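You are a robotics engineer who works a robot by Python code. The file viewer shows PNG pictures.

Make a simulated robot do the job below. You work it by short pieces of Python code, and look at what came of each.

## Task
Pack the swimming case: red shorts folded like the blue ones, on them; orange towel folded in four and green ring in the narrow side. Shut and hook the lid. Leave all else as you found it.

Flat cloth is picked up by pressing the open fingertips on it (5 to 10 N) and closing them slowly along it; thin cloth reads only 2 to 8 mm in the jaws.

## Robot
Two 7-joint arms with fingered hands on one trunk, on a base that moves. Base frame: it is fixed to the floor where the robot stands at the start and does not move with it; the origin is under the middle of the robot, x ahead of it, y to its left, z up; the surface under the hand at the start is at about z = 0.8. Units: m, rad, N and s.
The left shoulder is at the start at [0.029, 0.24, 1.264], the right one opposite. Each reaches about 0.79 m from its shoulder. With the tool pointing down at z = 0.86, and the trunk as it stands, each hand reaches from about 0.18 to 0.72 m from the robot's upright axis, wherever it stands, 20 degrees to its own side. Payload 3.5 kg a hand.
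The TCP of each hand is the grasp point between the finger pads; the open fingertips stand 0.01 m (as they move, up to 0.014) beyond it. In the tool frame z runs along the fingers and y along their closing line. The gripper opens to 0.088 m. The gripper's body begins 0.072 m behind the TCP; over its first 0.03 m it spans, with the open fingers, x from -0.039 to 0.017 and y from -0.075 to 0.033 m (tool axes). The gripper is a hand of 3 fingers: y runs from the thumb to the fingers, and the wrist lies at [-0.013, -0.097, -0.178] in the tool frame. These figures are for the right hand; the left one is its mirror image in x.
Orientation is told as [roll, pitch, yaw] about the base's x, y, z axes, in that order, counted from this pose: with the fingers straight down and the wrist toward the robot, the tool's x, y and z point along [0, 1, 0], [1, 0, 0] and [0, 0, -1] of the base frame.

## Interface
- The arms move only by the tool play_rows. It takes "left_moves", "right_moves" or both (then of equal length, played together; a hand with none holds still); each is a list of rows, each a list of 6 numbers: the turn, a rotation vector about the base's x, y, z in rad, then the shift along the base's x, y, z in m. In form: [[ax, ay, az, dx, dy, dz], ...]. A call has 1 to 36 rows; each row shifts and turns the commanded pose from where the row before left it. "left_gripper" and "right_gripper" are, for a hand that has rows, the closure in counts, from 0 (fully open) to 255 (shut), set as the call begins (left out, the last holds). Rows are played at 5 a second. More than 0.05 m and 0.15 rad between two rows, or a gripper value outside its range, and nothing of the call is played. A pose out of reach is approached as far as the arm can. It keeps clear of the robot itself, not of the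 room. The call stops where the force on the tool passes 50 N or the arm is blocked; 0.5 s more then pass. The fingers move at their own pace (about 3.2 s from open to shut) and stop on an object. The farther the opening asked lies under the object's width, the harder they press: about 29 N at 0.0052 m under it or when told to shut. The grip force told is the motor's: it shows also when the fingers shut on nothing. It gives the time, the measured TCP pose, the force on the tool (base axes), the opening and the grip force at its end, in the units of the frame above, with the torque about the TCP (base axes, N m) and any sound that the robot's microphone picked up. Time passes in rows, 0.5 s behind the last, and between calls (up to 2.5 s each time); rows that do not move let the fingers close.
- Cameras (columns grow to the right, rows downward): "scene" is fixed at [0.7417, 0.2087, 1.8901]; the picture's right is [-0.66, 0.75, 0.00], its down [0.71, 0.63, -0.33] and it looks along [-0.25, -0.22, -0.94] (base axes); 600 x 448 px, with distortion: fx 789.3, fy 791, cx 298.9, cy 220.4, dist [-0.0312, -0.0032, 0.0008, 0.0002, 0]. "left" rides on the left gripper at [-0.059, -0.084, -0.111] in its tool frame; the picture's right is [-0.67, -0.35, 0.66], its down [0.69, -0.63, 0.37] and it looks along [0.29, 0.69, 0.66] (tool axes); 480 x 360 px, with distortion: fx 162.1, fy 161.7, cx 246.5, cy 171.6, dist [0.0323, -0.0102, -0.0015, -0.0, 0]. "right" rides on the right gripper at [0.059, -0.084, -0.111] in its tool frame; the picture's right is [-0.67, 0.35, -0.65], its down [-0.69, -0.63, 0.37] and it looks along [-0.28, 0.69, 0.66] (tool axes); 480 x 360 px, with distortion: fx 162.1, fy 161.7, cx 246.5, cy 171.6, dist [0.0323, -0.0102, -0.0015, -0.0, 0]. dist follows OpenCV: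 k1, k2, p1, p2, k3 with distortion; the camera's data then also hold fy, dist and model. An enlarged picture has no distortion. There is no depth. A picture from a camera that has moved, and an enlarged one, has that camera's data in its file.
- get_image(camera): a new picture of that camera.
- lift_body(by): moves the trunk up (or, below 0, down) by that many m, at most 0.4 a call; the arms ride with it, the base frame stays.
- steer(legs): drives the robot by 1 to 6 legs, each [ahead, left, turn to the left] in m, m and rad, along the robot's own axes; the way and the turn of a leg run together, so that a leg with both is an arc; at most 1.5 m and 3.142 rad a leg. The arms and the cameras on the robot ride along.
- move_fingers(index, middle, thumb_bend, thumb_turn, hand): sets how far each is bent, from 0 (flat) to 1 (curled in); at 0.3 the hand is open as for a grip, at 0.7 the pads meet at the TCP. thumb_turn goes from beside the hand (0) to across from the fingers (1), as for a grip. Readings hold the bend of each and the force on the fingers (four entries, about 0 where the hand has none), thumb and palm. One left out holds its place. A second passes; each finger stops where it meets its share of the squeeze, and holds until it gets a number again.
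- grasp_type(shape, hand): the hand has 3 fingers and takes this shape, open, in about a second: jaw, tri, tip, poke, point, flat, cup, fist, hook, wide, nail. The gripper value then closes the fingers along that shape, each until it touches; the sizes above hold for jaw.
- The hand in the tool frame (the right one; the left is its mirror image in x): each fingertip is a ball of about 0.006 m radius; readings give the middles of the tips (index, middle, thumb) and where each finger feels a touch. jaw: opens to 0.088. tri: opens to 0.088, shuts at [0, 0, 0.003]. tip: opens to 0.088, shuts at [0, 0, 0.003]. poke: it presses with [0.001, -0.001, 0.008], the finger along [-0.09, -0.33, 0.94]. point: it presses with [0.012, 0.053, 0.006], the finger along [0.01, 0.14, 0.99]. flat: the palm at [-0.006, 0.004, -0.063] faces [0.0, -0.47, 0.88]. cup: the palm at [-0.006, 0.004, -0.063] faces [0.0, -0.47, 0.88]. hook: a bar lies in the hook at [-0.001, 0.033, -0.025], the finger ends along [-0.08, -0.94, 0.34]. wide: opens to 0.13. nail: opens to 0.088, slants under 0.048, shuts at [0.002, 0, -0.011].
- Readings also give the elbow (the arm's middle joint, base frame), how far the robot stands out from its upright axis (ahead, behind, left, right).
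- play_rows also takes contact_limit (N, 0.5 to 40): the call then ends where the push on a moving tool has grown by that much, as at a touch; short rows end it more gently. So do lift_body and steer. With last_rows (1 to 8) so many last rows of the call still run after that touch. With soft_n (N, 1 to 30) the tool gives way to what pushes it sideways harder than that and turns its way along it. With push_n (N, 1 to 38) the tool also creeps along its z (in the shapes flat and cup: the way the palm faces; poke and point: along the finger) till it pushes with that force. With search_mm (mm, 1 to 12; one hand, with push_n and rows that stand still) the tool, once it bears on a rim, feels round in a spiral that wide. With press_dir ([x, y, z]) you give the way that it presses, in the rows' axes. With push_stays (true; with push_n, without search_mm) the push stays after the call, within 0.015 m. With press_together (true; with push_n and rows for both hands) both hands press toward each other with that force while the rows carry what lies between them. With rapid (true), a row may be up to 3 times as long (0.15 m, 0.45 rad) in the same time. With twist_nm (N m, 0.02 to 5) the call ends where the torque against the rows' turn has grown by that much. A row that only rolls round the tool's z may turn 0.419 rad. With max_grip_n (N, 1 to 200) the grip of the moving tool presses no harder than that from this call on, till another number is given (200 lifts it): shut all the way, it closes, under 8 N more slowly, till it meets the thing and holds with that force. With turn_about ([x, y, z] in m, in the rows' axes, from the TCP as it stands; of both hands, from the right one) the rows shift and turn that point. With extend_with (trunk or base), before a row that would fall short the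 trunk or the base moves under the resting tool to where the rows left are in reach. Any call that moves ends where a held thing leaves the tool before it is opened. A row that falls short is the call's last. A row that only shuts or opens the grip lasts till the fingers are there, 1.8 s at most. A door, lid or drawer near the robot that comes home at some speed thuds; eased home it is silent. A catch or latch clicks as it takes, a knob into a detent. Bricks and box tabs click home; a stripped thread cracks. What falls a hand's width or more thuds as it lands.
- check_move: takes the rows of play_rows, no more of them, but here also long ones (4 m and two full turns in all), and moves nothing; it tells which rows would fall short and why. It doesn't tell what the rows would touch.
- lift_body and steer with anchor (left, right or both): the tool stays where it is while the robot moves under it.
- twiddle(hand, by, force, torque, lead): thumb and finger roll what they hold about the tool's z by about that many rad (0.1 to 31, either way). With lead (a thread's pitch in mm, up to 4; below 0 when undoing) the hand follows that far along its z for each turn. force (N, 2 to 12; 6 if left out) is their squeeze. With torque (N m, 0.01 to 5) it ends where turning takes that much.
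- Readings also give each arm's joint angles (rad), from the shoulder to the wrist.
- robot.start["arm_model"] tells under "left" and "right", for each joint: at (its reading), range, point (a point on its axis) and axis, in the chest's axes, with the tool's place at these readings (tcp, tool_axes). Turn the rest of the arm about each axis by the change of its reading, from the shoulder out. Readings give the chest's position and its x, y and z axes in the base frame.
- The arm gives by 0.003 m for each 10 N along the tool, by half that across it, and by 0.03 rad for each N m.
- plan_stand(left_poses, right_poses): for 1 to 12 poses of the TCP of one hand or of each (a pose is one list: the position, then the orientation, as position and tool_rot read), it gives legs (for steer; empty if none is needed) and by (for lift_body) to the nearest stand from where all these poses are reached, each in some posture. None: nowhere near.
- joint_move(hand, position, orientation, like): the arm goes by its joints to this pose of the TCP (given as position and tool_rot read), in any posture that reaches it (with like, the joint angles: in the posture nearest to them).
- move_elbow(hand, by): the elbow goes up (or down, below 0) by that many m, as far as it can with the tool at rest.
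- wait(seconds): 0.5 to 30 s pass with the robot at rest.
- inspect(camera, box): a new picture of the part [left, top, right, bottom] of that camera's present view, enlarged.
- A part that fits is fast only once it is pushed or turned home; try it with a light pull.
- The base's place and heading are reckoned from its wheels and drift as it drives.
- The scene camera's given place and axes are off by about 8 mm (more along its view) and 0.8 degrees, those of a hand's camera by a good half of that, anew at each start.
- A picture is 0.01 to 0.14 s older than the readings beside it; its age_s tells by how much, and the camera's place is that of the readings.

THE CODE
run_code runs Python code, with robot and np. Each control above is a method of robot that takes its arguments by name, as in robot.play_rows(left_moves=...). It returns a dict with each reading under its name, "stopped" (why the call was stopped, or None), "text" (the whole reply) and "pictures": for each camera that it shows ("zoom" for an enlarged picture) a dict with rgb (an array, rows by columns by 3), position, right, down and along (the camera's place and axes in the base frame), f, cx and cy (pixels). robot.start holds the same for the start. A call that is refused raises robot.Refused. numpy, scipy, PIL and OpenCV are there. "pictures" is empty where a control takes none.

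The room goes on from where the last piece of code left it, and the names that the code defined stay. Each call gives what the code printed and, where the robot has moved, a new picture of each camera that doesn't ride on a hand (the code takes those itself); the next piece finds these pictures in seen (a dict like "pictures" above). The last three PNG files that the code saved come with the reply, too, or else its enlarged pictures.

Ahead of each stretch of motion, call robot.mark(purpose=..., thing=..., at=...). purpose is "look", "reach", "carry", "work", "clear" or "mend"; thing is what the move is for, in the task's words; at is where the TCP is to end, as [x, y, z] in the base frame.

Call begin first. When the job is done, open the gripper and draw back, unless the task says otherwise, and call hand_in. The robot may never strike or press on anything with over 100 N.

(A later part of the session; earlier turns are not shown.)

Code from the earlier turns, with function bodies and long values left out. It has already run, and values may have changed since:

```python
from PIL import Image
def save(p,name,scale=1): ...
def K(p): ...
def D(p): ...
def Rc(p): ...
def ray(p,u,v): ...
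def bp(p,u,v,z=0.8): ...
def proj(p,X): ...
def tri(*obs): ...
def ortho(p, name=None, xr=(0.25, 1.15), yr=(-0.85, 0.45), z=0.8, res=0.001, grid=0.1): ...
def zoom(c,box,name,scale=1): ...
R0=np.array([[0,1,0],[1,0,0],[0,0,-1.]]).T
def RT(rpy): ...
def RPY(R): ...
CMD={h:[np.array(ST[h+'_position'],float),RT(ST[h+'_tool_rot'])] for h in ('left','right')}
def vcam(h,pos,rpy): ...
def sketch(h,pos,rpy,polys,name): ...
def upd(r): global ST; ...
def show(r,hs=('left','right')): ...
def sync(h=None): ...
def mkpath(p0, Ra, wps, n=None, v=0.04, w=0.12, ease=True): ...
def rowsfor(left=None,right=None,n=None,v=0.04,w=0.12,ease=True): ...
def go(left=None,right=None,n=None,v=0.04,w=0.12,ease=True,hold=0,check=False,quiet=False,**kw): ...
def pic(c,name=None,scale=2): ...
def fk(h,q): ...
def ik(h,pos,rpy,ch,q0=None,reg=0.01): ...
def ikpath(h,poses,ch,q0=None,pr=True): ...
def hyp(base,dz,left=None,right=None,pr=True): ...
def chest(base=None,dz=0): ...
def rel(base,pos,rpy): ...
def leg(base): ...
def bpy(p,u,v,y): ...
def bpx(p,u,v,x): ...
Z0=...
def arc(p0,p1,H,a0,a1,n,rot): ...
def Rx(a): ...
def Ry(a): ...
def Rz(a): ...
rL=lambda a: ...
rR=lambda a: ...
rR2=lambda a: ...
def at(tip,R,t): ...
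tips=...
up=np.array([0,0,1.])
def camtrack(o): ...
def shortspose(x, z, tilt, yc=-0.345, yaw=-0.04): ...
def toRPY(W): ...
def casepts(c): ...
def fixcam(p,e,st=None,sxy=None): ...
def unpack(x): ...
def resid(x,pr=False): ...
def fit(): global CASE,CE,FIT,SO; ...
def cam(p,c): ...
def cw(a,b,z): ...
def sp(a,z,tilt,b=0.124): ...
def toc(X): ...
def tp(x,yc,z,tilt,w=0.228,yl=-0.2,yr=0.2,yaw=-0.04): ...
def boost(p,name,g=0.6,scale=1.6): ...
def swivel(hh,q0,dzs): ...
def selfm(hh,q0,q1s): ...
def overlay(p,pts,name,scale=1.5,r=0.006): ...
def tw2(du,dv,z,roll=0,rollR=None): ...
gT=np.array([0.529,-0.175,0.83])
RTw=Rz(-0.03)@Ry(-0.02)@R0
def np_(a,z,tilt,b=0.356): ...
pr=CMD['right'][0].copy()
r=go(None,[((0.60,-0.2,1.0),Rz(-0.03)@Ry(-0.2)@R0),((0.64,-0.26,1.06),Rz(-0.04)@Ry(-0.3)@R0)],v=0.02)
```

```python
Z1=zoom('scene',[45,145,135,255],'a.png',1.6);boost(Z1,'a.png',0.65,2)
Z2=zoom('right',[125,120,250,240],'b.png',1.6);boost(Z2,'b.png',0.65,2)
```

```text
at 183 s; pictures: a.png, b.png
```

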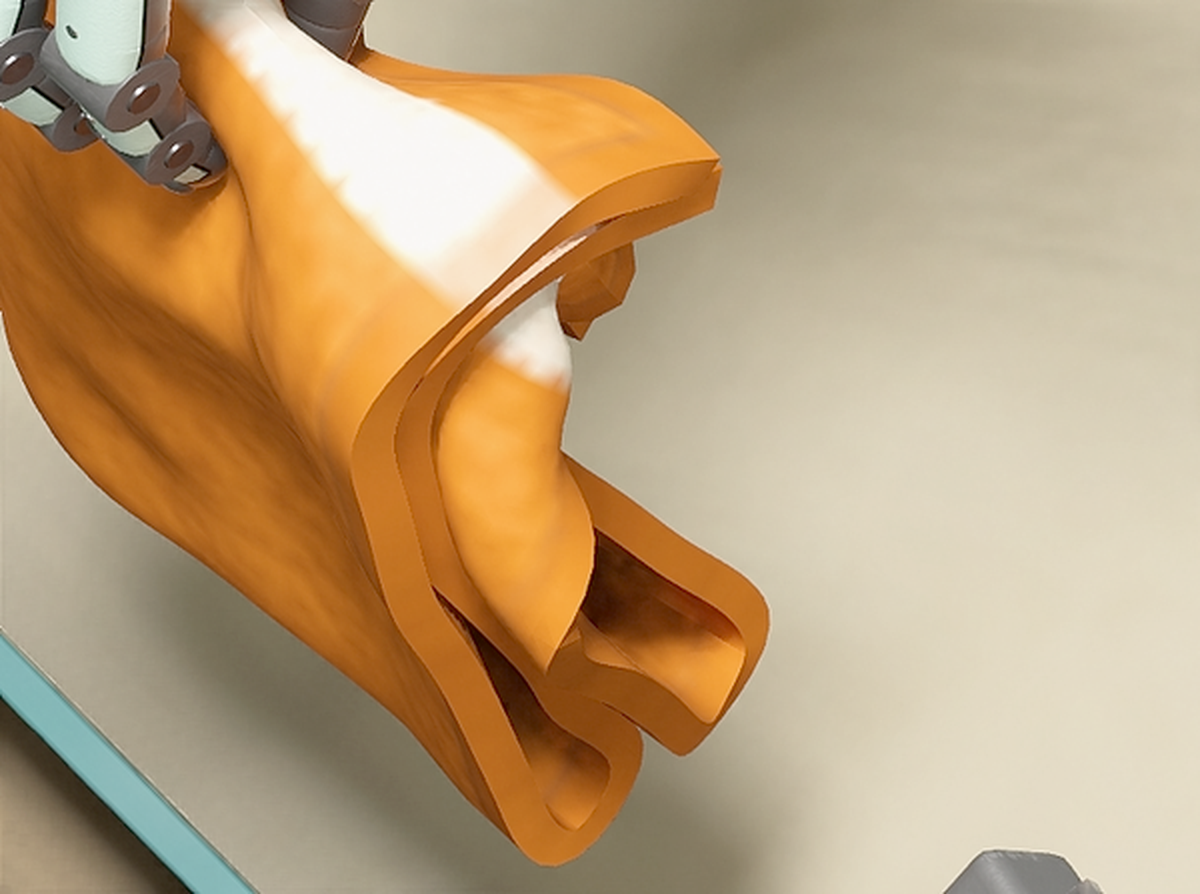

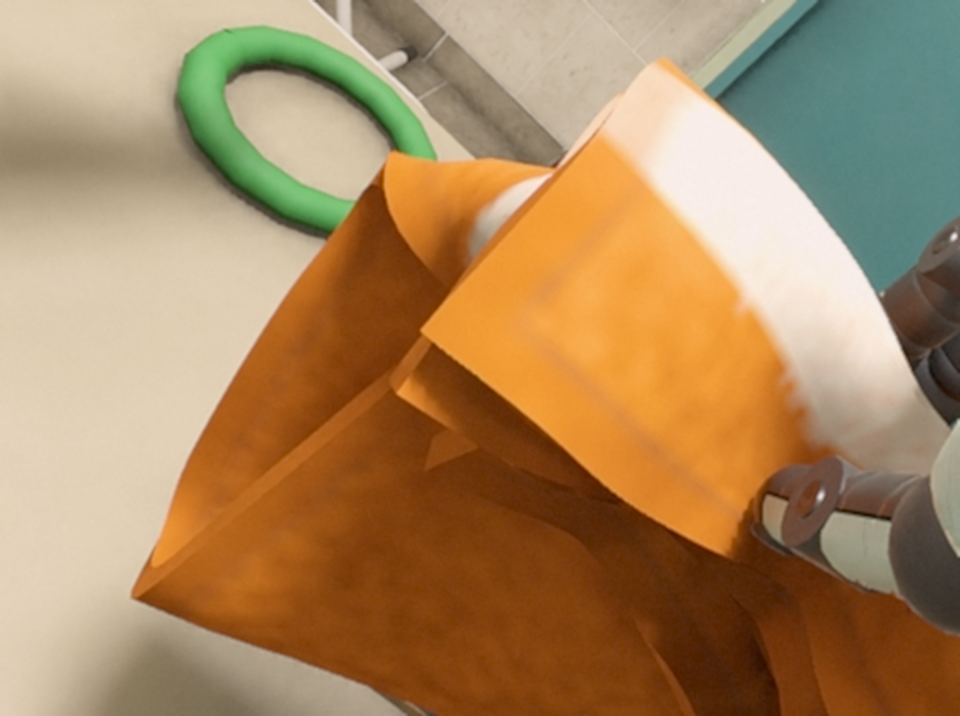

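```python
X,e=tri((cam(Z2,'right'),133/2,597/2),(cam(Z1,'scene'),755/2,640/2));print(X-CMD['right'][0],e)
X,e=tri((cam(Z2,'right'),422/2,332/2),(cam(Z1,'scene'),719/2,160/2));print(X-CMD['right'][0],e)
W=[np_(0.0,1.07,0.35,0.22),np_(0.12,1.07,0.48,0.35),np_(0.19,1.04,0.55,0.358),np_(0.205,0.99,0.55,0.358)]
t=go(None,W,v=0.03,check=True)
if 'every row' in t:
    r=go(None,W,v=0.03);print(r['right_elbow'])
    b=pic('right','a.png');a=pic('left','b.png')
```

```text
[ 0.0037  0.06   -0.1443] [0.0, 0.0]
[-0.0303  0.0612 -0.0051] [0.0007, 0.0007]
every row is in reach
right fingertips at the last pose, as now bent (base frame): [[0.931, -0.584, 0.991], [0.93, -0.597, 0.99], [0.91, -0.586, 0.982]]
t 187.9 stopped None
right pos [0.9161, -0.588, 0.9874] rot [0.002, -0.544, -0.052] F [-0.1, 0.3, -0.9] w 0.009 g 29.3 ff [0.0, 0.0, 0.0, 0.0, 0.0, 0.1]
right joints allow a turn about the tool's z of [1.396, -0.349]
[0.477, -0.714, 1.116]
at 188 s; pictures: scene, a.png, b.png
```

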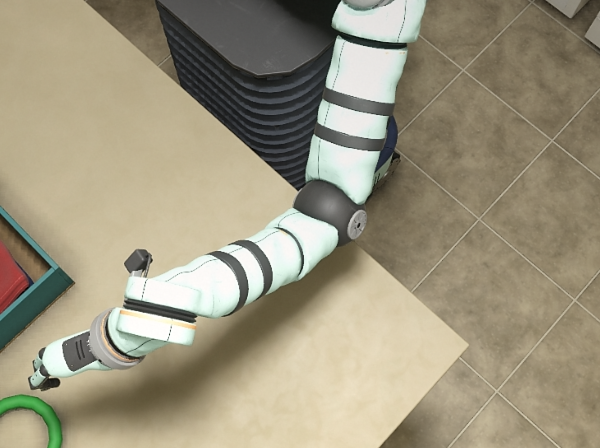

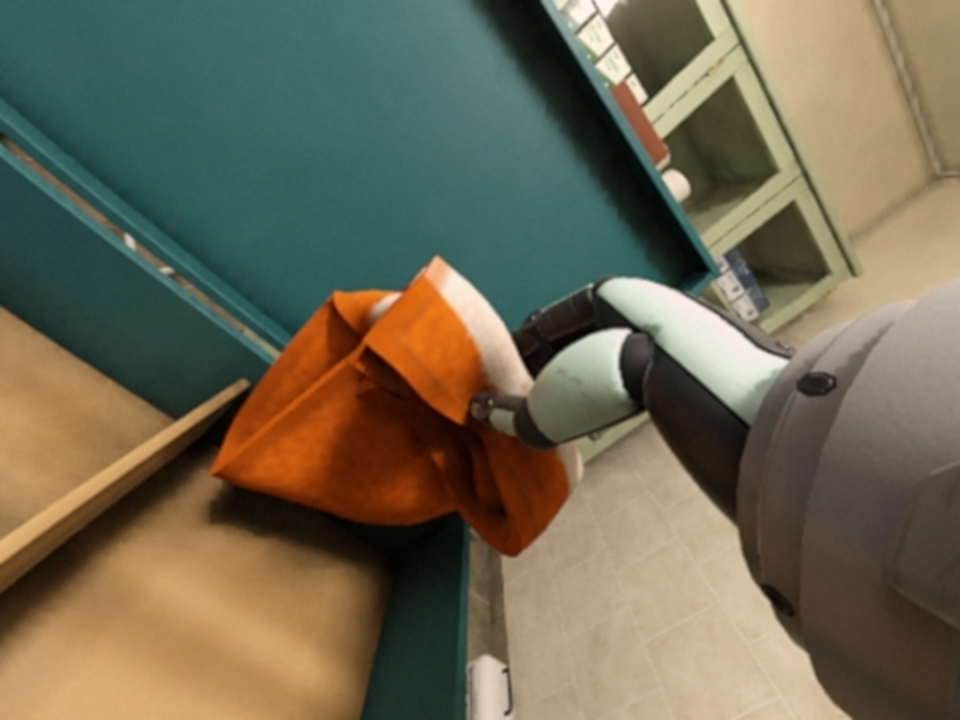

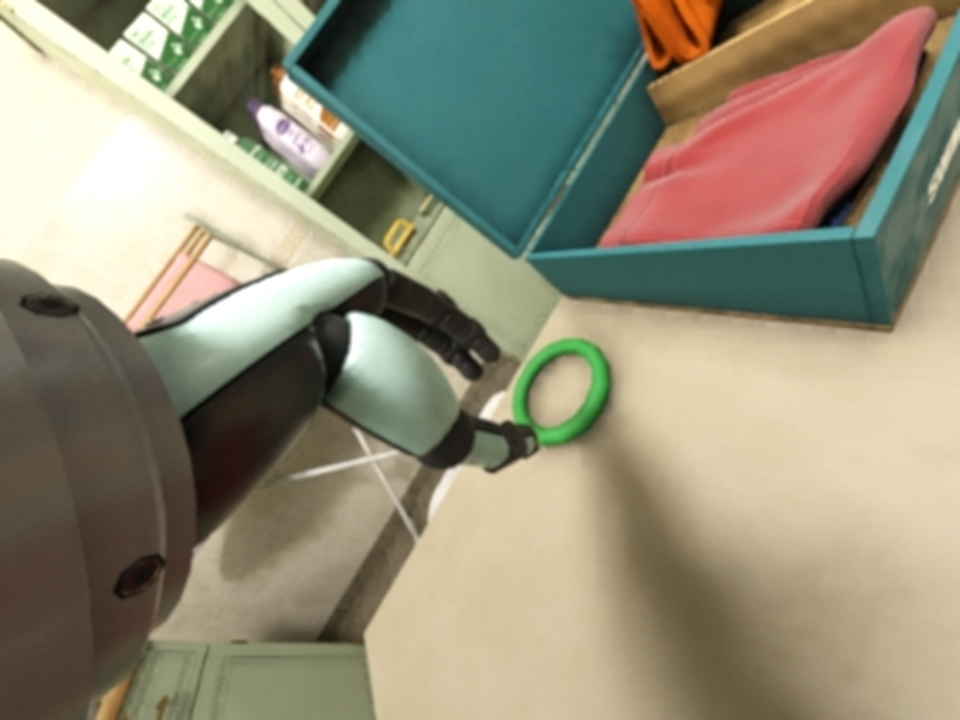

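```python
cb=cam(b,'right');ca=cam(a,'left')
print('divider top',[toc(bp(cb,u/2,v/2,0.868)) for u,v in [(245,382),(130,455),(0,552)]])
print('right wall top outer',[toc(bp(cb,u/2,v/2,0.885)) for u,v in [(469,530),(466,700)]])
print('right wall floor',[toc(bp(cb,u/2,v/2,0.806)) for u,v in [(392,562),(362,715)]])
print('back floor',[toc(bp(cb,u/2,v/2,0.806)) for u,v in [(175,420),(0,303)]])
X,e=tri((cb,210/2,473/2),(ca,697/2,58/2));print('packet far-left corner',toc(X),e)
```

```text
divider top [array([0.254, 0.269, 0.868]), array([0.186, 0.267, 0.868]), array([0.143, 0.269, 0.868])]
right wall top outer [array([0.247, 0.45 , 0.885]), array([0.156, 0.451, 0.885])]
right wall floor [array([0.26 , 0.442, 0.806]), array([0.173, 0.447, 0.806])]
back floor [array([0.262, 0.254, 0.806]), array([0.263, 0.148, 0.806])]
packet far-left corner [0.213 0.293 0.853] [0.0042, 0.0042]
at 188 s; pictures: none, as the robot has not moved
```

```python
bb=0.352
W=[np_(0.203,0.958,0.55,bb),np_(0.178,0.938,0.5,bb),np_(0.135,0.905,0.35,bb),np_(0.095,0.86,0.15,bb),np_(0.084,0.836,0.02,bb)]
t=go(None,W,v=0.012,check=True)
if 'every row' in t:
    r=go(None,W,v=0.012);print(r['right_elbow'])
    b=pic('right','a.png');a=pic('left','b.png')
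```

```text
every row is in reach
right fingertips at the last pose, as now bent (base frame): [[0.812, -0.571, 0.83], [0.81, -0.585, 0.829], [0.789, -0.573, 0.832]]
t 192.4 stopped None
right pos [0.7953, -0.5756, 0.8353] rot [-0.002, -0.019, -0.052] F [0.3, 0.0, 4.3] w 0.0061 g 29.8 ff [0.0, 0.1, 0.1, 0.1, 0.1, 0.0]
right joints allow a turn about the tool's z of [1.571, -1.222]
[0.458, -0.733, 1.09]
at 192 s; pictures: scene, a.png, b.png
```

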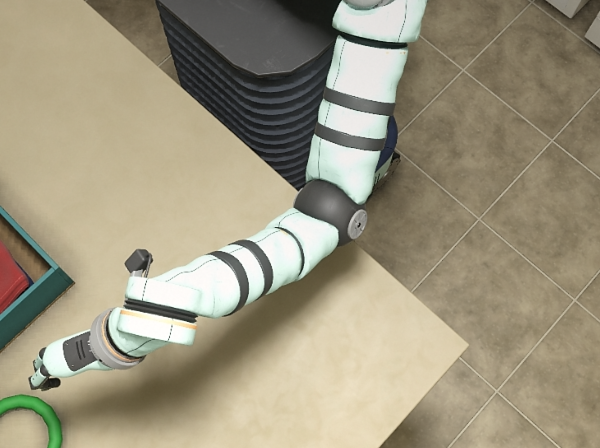

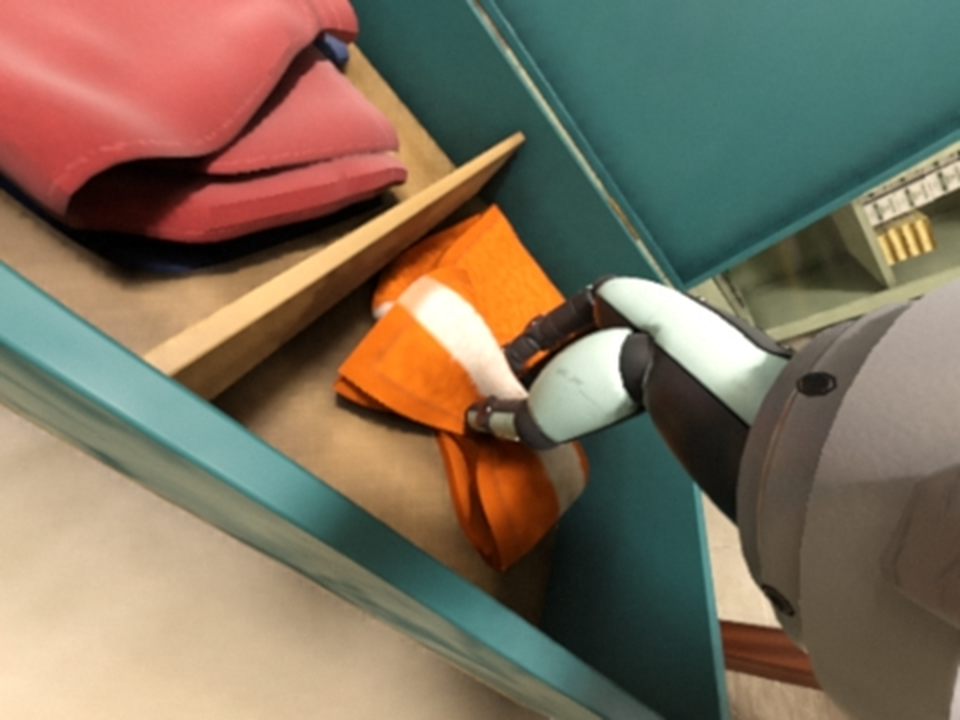

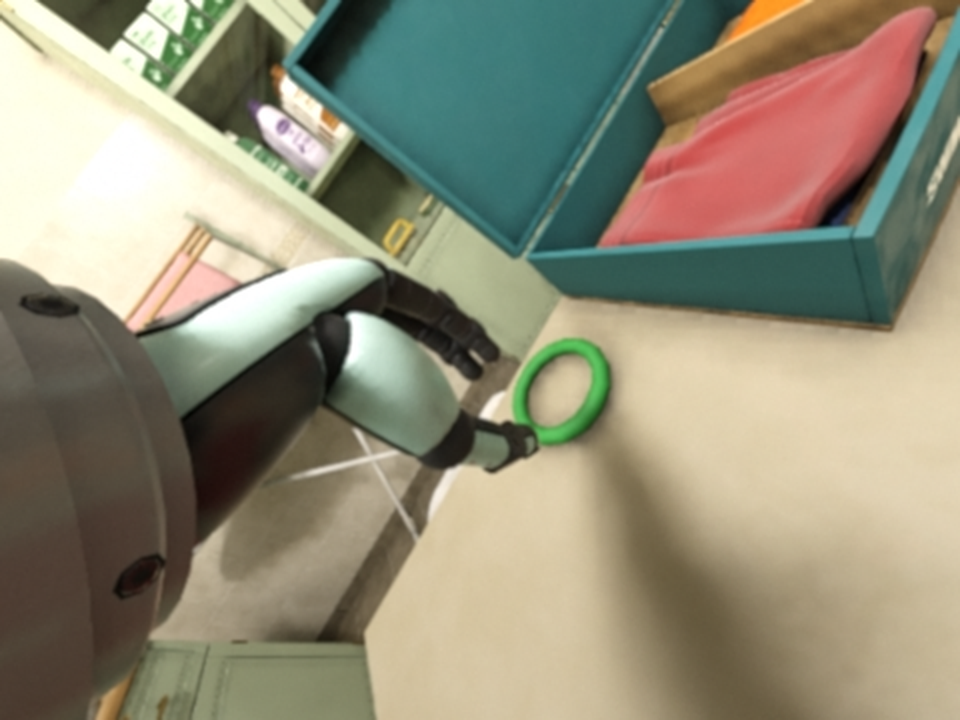

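```python
print(toc(bp(cam(b,'right'),496/2,206/2,0.822)))
robot.mark(purpose='clear',thing='orange towel',at=list(np_(0.03,0.98,0,bb)[0]))
r=go(None,[np_(0.079,0.839,0.02,bb)],n=4,hold=5,right_gripper=80)
b=pic('right','a.png')
```

```text
[0.244 0.291 0.822]
t 194.2 stopped None
right pos [0.7905, -0.5755, 0.837] rot [-0.003, -0.016, -0.054] F [-0.3, -0.5, 0.4] w 0.0608 g 0.1 ff [0.1, 0.0, 0.0, 0.0, 0.0, 0.0]
left_mean force [0.04, 1.21, 2.02]
right_mean force [-0.31, -0.45, 0.29]
right joints allow a turn about the tool's z of [1.571, -1.396]
at 194 s; pictures: scene, a.png
```

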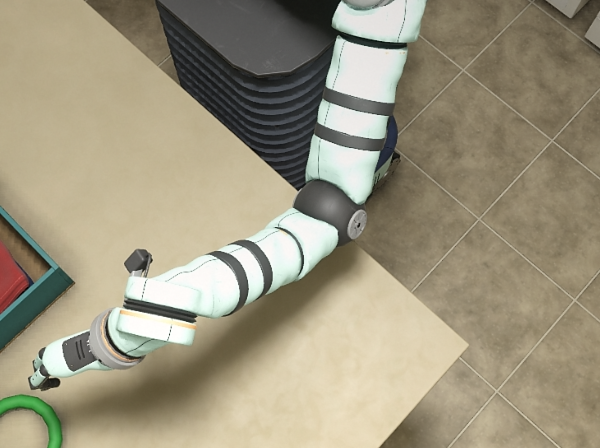

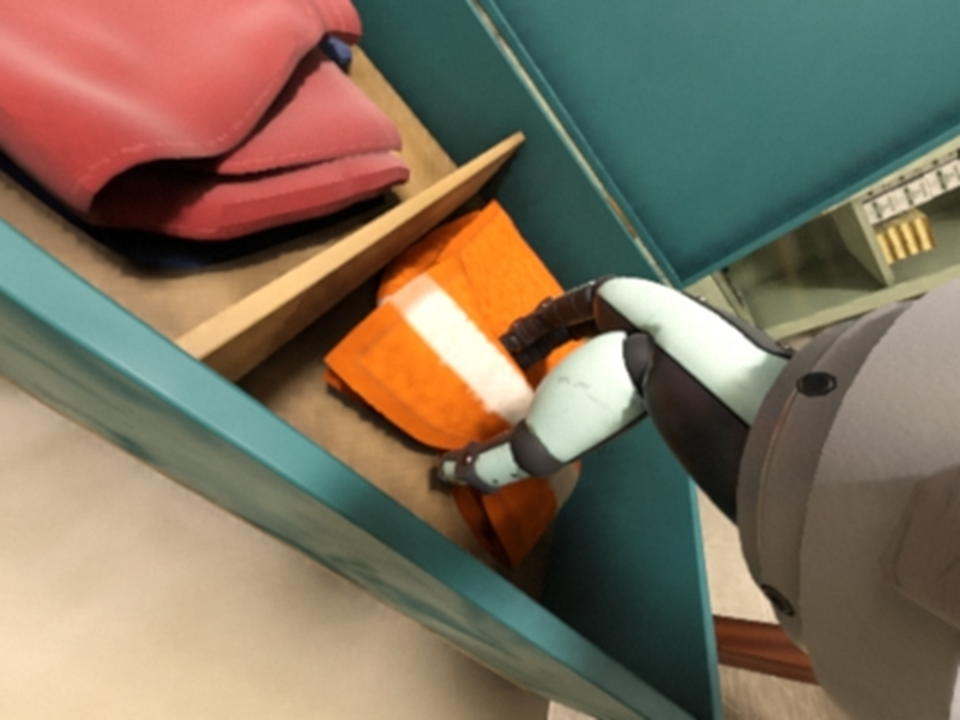

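```python
W=[np_(0.079,0.90,0.02,bb),(cw(0.06,0.42,0.99),Rz(-0.35)@R0)]
r=go(None,W,v=0.025)
A22=pic('right','a.png');Z1=zoom('right',[60,90,270,290],'b.png',2)
ortho(cam(A22,'right'),'c.png',xr=(0.68,1.02),yr=(-0.72,-0.4),z=0.825,res=0.0005,grid=0.05);
```

```text
t 196.6 stopped None
right pos [0.7686, -0.6427, 0.9878] rot [0.002, 0.002, -0.358] F [0.9, 0.1, 0.6] w 0.0608 g 0.1 ff [0.0, 0.0, 0.0, 0.0, 0.0, 0.1]
right joints allow a turn about the tool's z of [1.571, -1.92]
at 197 s; pictures: scene, a.png, b.png, c.png
```

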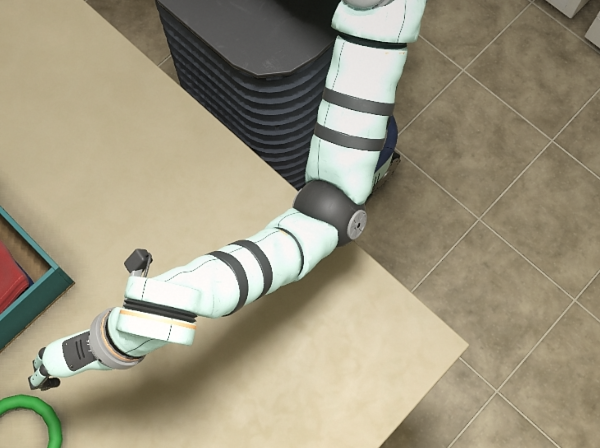

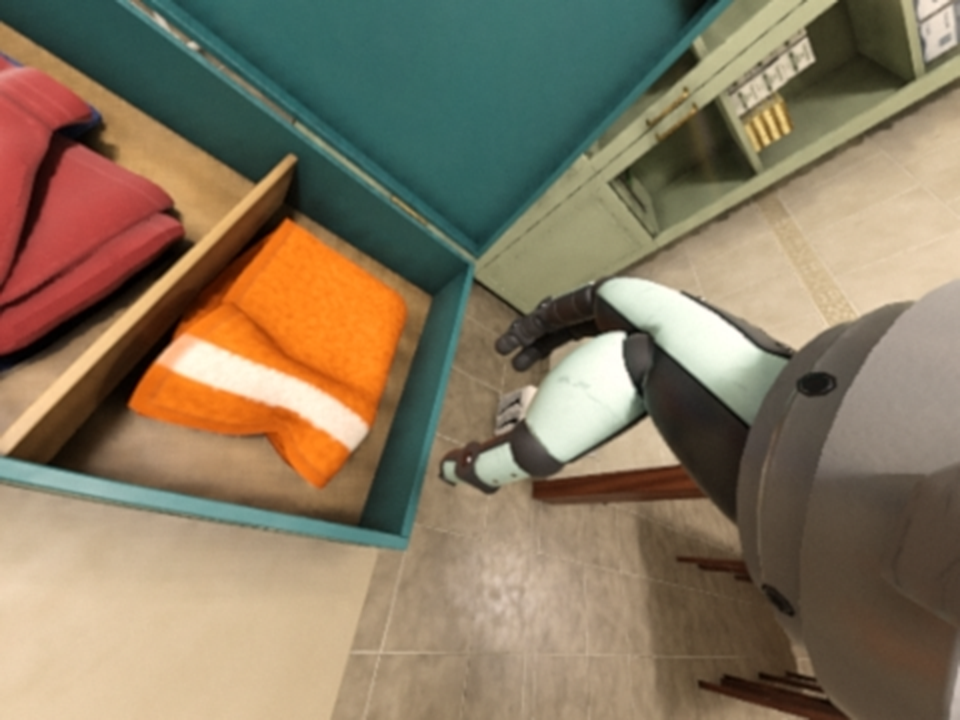

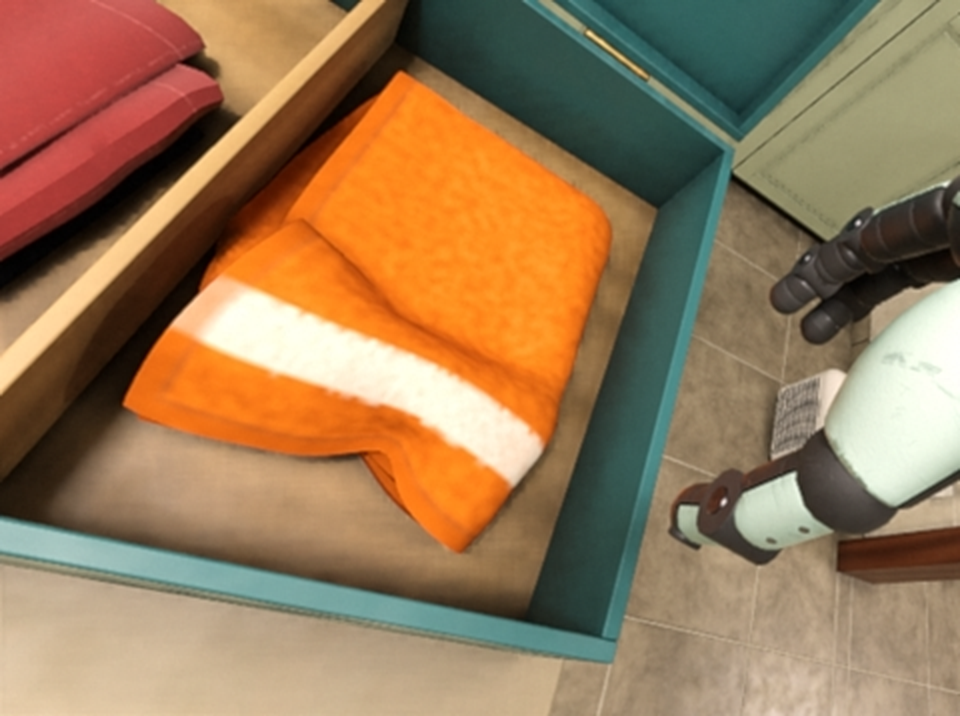

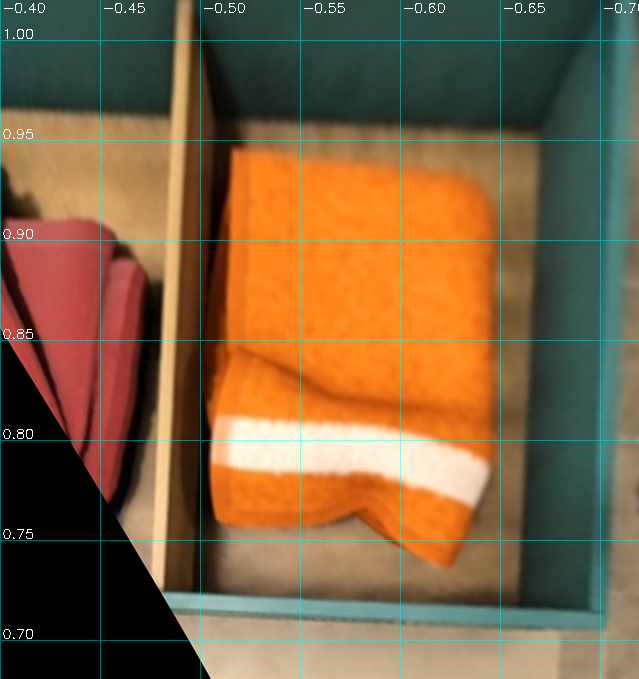

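```python
Z2=zoom('right',[55,140,195,250],'a.png',2);boost(Z2,'a.png',0.7,2.2)
boost(b,'b.png',0.7,2)
im=Image.fromarray((((np.asarray(b['rgb'])/255.)**0.7)*255).astype(np.uint8)).crop((150,90,310,300)).resize((800,1050),Image.LANCZOS);im.save('b.png')
cb0=cam(b,'right');cb1=cam(A22,'right')
for nm,u,v in [('near-left top',(324,358),(128,406)),('near-right',(512,567),(319,488)),('far-left',(496,200),(287,218)),('ridge left',(453,253),(228,301)),('stripe outer L',(384,299),(158,360)),('stripe inner L',(424,273),(184,334))]:
    X,e=tri((cb0,u[0]/2,u[1]/2),(cb1,v[0]/2,v[1]/2));print(nm,toc(X),e)
```

```text
near-left top [0.044 0.286 0.831] [0.0002, 0.0002]
near-right [0.026 0.401 0.828] [0.0, 0.0]
far-left [0.222 0.288 0.835] [0.0005, 0.0005]
ridge left [0.12  0.293 0.849] [0.0011, 0.0011]
stripe outer L [0.067 0.286 0.85 ] [0.0004, 0.0004]
stripe inner L [0.083 0.289 0.859] [0.0002, 0.0002]
at 197 s; pictures: a.png, b.png
```

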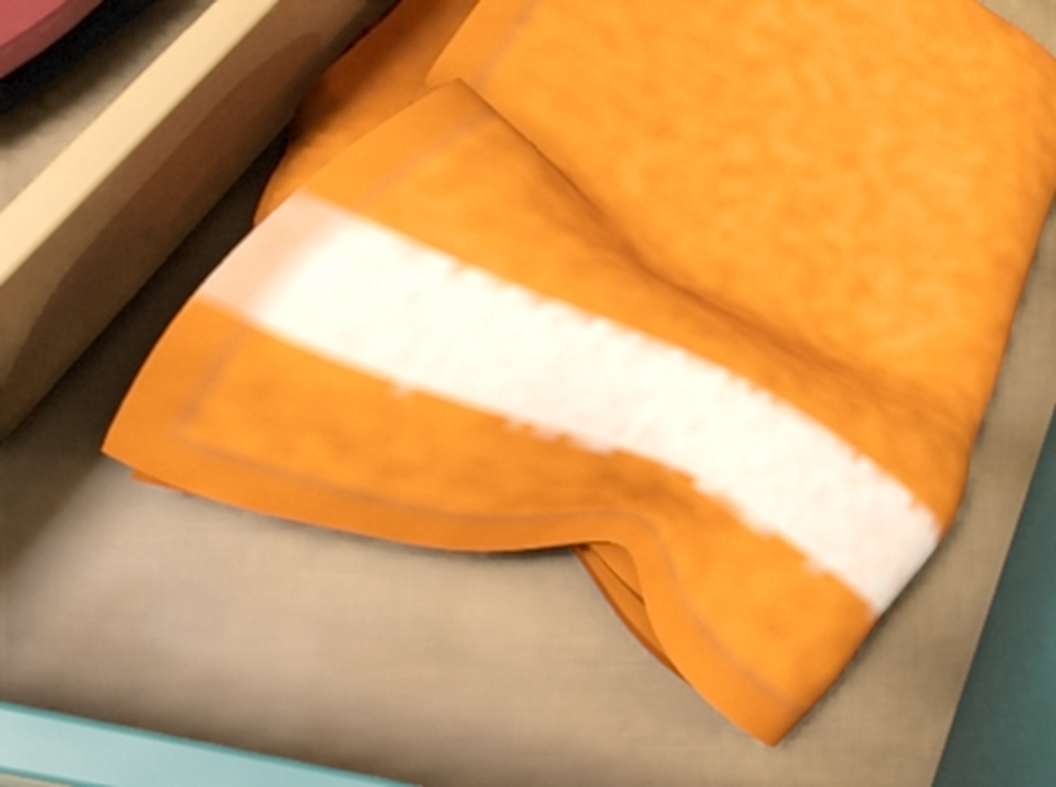

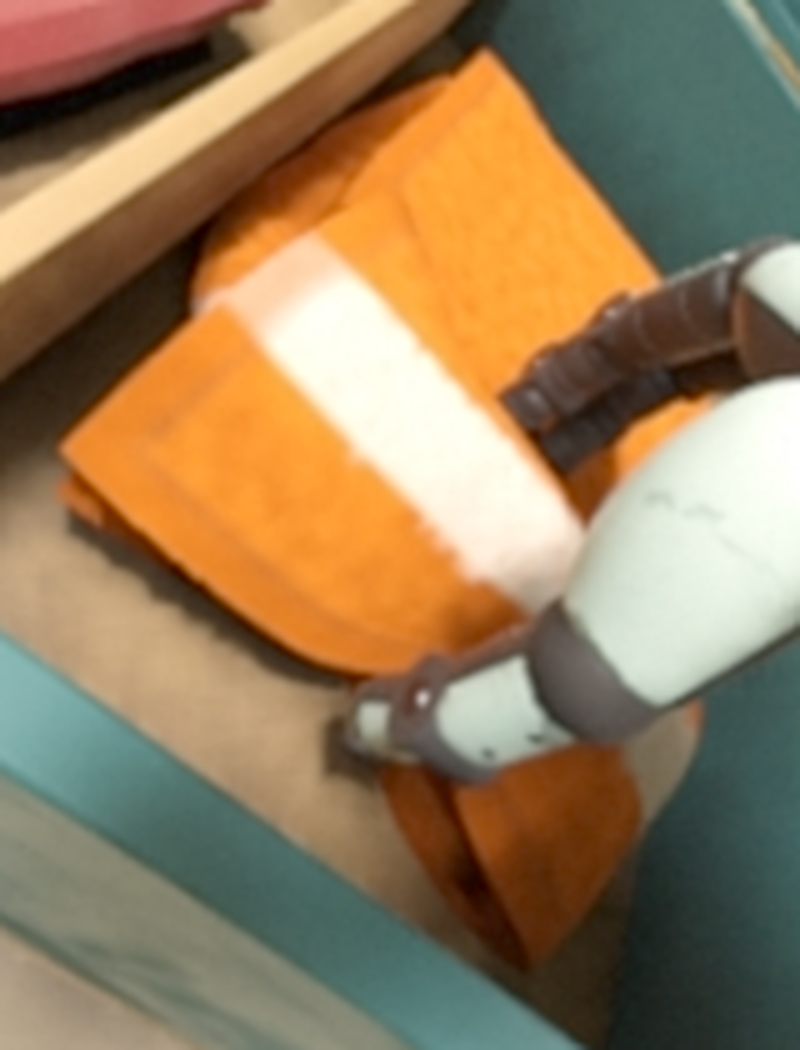

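```python
robot.mark(purpose='mend',thing='orange towel',at=list(np_(0.093,0.83,0,0.325)[0]))
W=[np_(0.092,0.90,0.0,0.328),np_(0.093,0.835,0.0,0.325)]
t=go(None,W,v=0.02,check=True)
if 'every row' in t:
    r=go(None,W,v=0.02,right_gripper=110)
    r=go(None,[np_(0.093,0.828,0.0,0.325)],n=3,hold=2,contact_limit=6);print([toc(x) for x in tips('right')])
    b=pic('right','a.png')
```

```text
every row is in reach
right fingertips at the last pose, as now bent (base frame): [[0.842, -0.546, 0.828], [0.841, -0.56, 0.829], [0.769, -0.547, 0.83]]
t 199.3 stopped None
right pos [0.8055, -0.5491, 0.8338] rot [0.003, 0.005, -0.054] F [-0.3, -1.3, 4.8] w 0.0493 g 0.0 ff [0.0, 0.0, 0.1, 0.0, 0.1, 0.1]
right joints allow a turn about the tool's z of [1.396, -1.222]
t 200.8 stopped None
right pos [0.8056, -0.5489, 0.8296] rot [0.003, 0.003, -0.054] F [-1.2, -1.2, 9.5] w 0.0494 g 14.7 ff [0.0, 0.0, 0.0, 0.1, 0.0, 0.0]
left_mean force [1.25, 1.74, 1.62]
right_mean force [-1.52, -1.42, 9.83]
right joints allow a turn about the tool's z of [1.222, -1.222]
[array([0.123, 0.319, 0.826]), array([0.122, 0.333, 0.826]), array([0.062, 0.323, 0.827])]
at 201 s; pictures: scene, a.png
```

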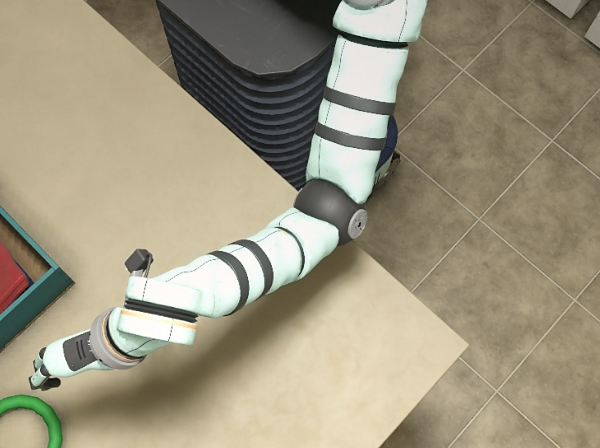

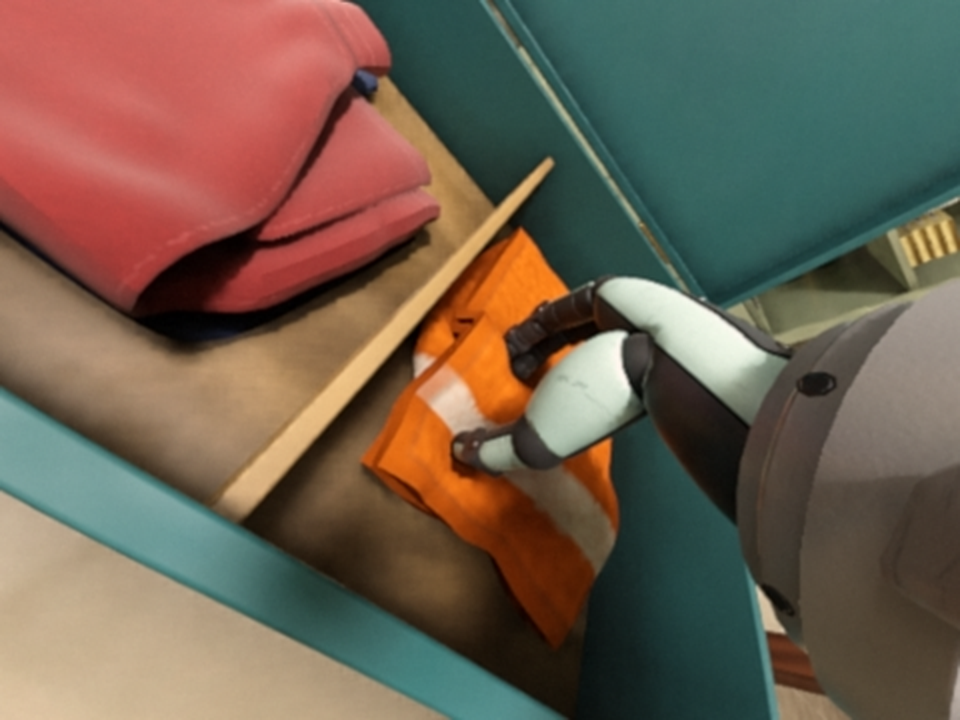

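```python
zoom('right',[160,100,330,330],'a.png',2)
def thumb_pose(a,z,tilt,ty_,b_=0.323):
    R=Rz(CASE[2])@Ry(-tilt)@R0
    return (cw(a,b_,z)-R@np.array([0,ty_,0.002]),R)
r=go(None,[thumb_pose(0.062,0.829,0.25,-0.031)],n=4,hold=1);print([toc(x) for x in tips('right')])
zoom('right',[160,100,330,330],'b.png',2);
```

```text
t 203.2 stopped None
right pos [0.8041, -0.5469, 0.8367] rot [0.002, -0.241, -0.056] F [0.4, -0.5, 0.8] w 0.0318 g 0.7 ff [0.0, 0.0, 0.1, 0.0, 0.0, 0.1]
right joints allow a turn about the tool's z of [1.745, -0.524]
[array([0.113, 0.318, 0.839]), array([0.111, 0.331, 0.839]), array([0.069, 0.322, 0.829])]
at 203 s; pictures: scene, a.png, b.png
```

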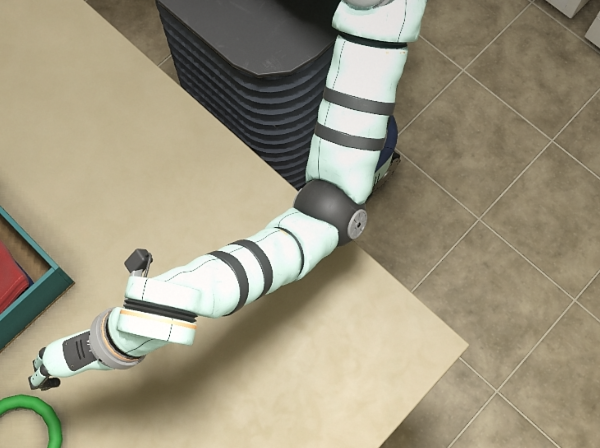

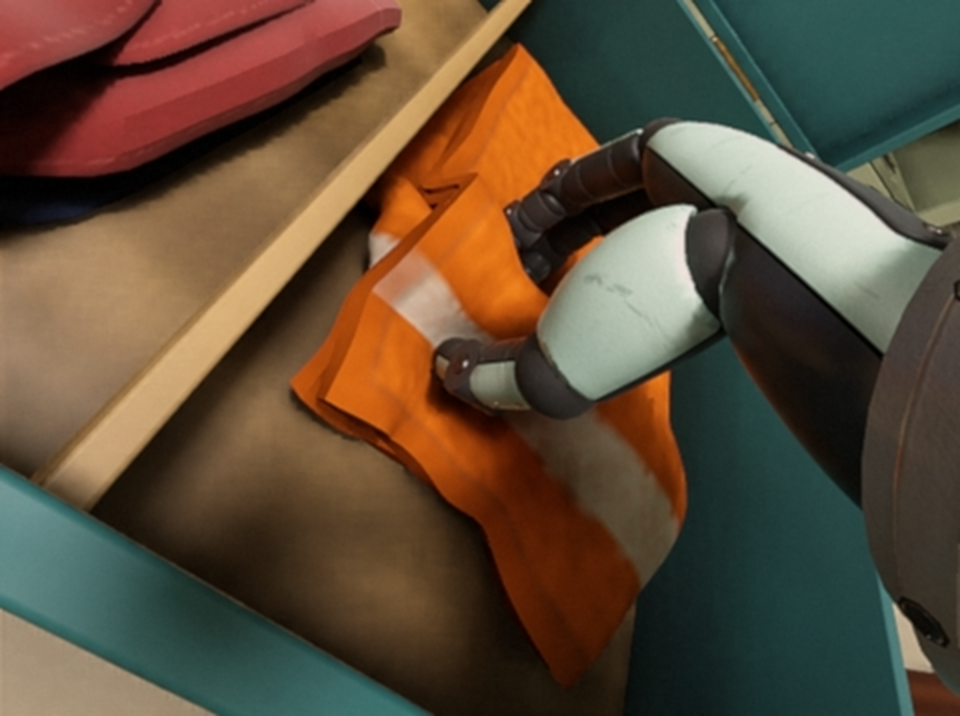

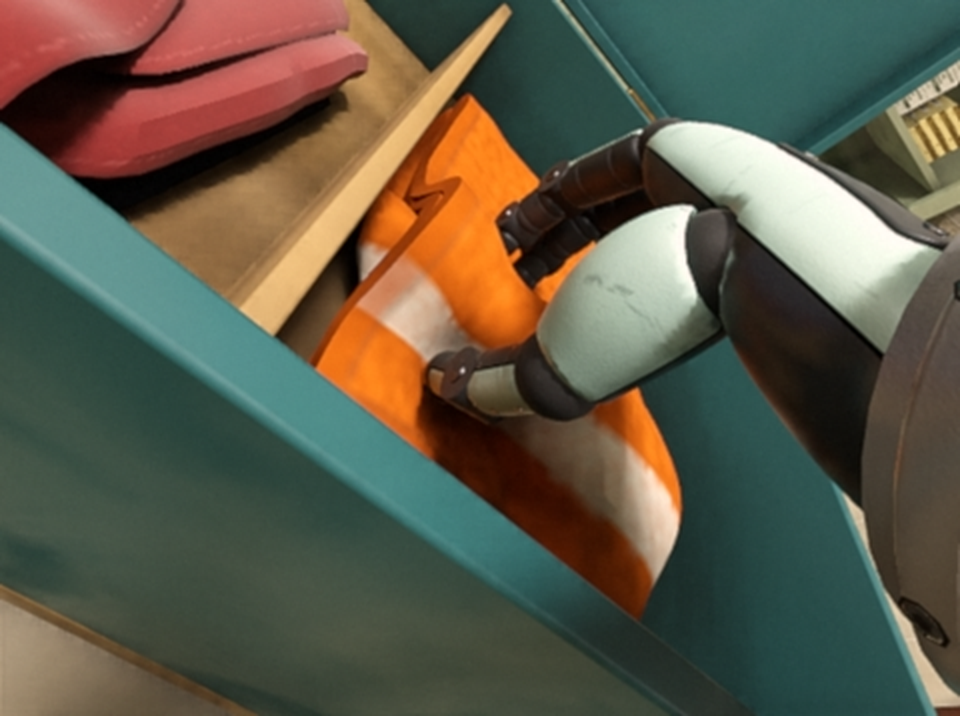

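```python
pr=CMD['right'][0].copy()
r=go(None,[(pr-up*0.005,None)],n=2,right_gripper=160);print([toc(x) for x in tips('right')])
pr=CMD['right'][0].copy()
r=go(None,[(pr+np.array([-0.003,0,0.004]),None)],n=10,ease=False,right_gripper=5);print([toc(x) for x in tips('right')])
zoom('right',[130,90,330,330],'b.png',2);
```

```text
t 204.7 stopped None
right pos [0.8042, -0.5465, 0.8326] rot [0.002, -0.241, -0.058] F [-1.0, -0.8, 4.5] w 0.0331 g 0.1 ff [0.0, 0.0, 0.0, 0.0, 0.0, 0.1]
right joints allow a turn about the tool's z of [1.745, -0.698]
[array([0.114, 0.318, 0.835]), array([0.114, 0.331, 0.834]), array([0.069, 0.322, 0.826])]
t 208.4 stopped None
right pos [0.8014, -0.5465, 0.8348] rot [0.002, -0.241, -0.058] F [0.6, 0.3, 0.2] w 0.0805 g 0.0 ff [0.0, 0.0, 0.0, 0.1, 0.0, 0.0]
right joints allow a turn about the tool's z of [1.745, -0.698]
[array([0.137, 0.318, 0.845]), array([0.137, 0.331, 0.843]), array([0.042, 0.321, 0.821])]
at 208 s; pictures: scene, b.png
```

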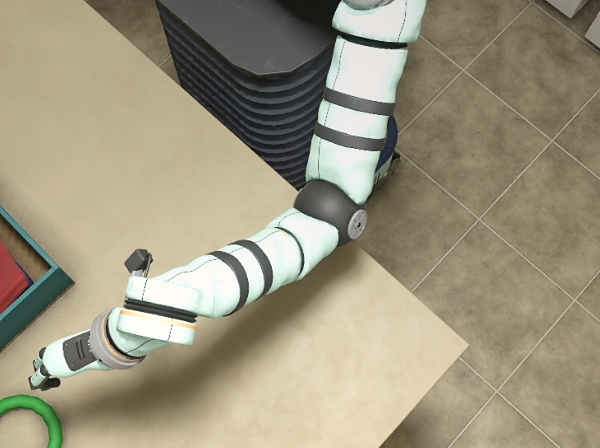

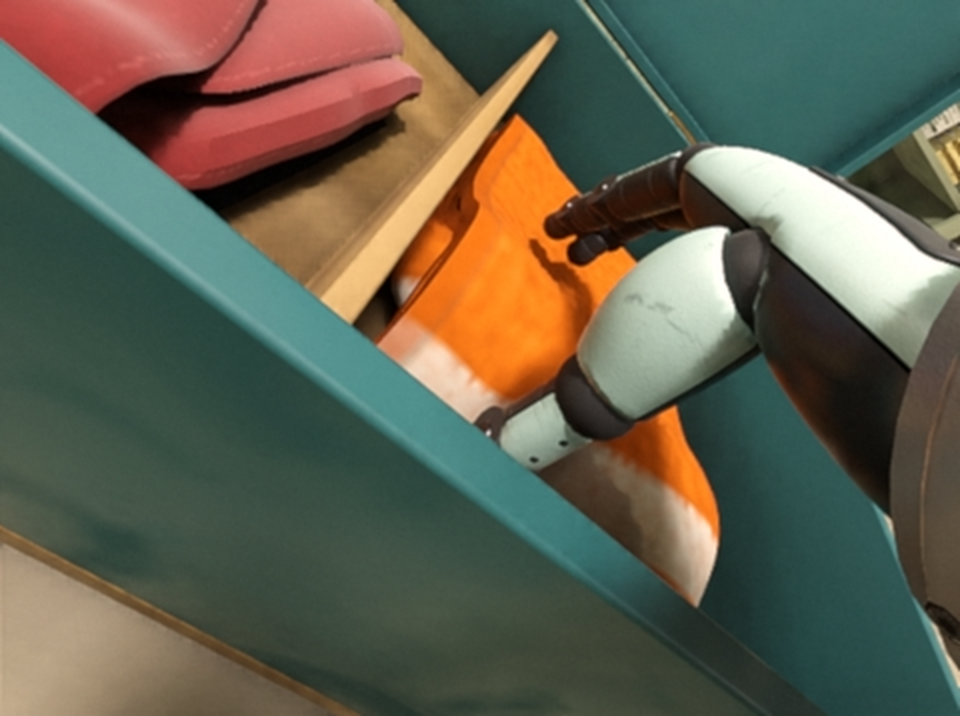

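```python
robot.mark(purpose='clear',thing='orange towel',at=list(cw(0.07,0.42,0.99)))
pr=CMD['right'][0].copy()
W=[(pr+np.array([0.004,0,0.07]),Rz(CASE[2])@Ry(-0.12)@R0),(cw(0.07,0.42,0.99),Rz(-0.35)@R0)]
r=go(None,W,v=0.025)
A23=pic('right','a.png');Z1=zoom('right',[40,90,250,290],'b.png',2)
ortho(cam(A23,'right'),'c.png',xr=(0.68,1.02),yr=(-0.72,-0.4),z=0.828,res=0.0005,grid=0.05);
```

```text
t 210.9 stopped None
right pos [0.7785, -0.6428, 0.9875] rot [-0.002, 0.004, -0.356] F [0.0, -0.4, -0.1] w 0.085 g 0.0 ff [0.0, 0.0, 0.1, 0.1, 0.0, 0.0]
right joints allow a turn about the tool's z of [1.571, -1.745]
at 211 s; pictures: scene, a.png, b.png, c.png
```

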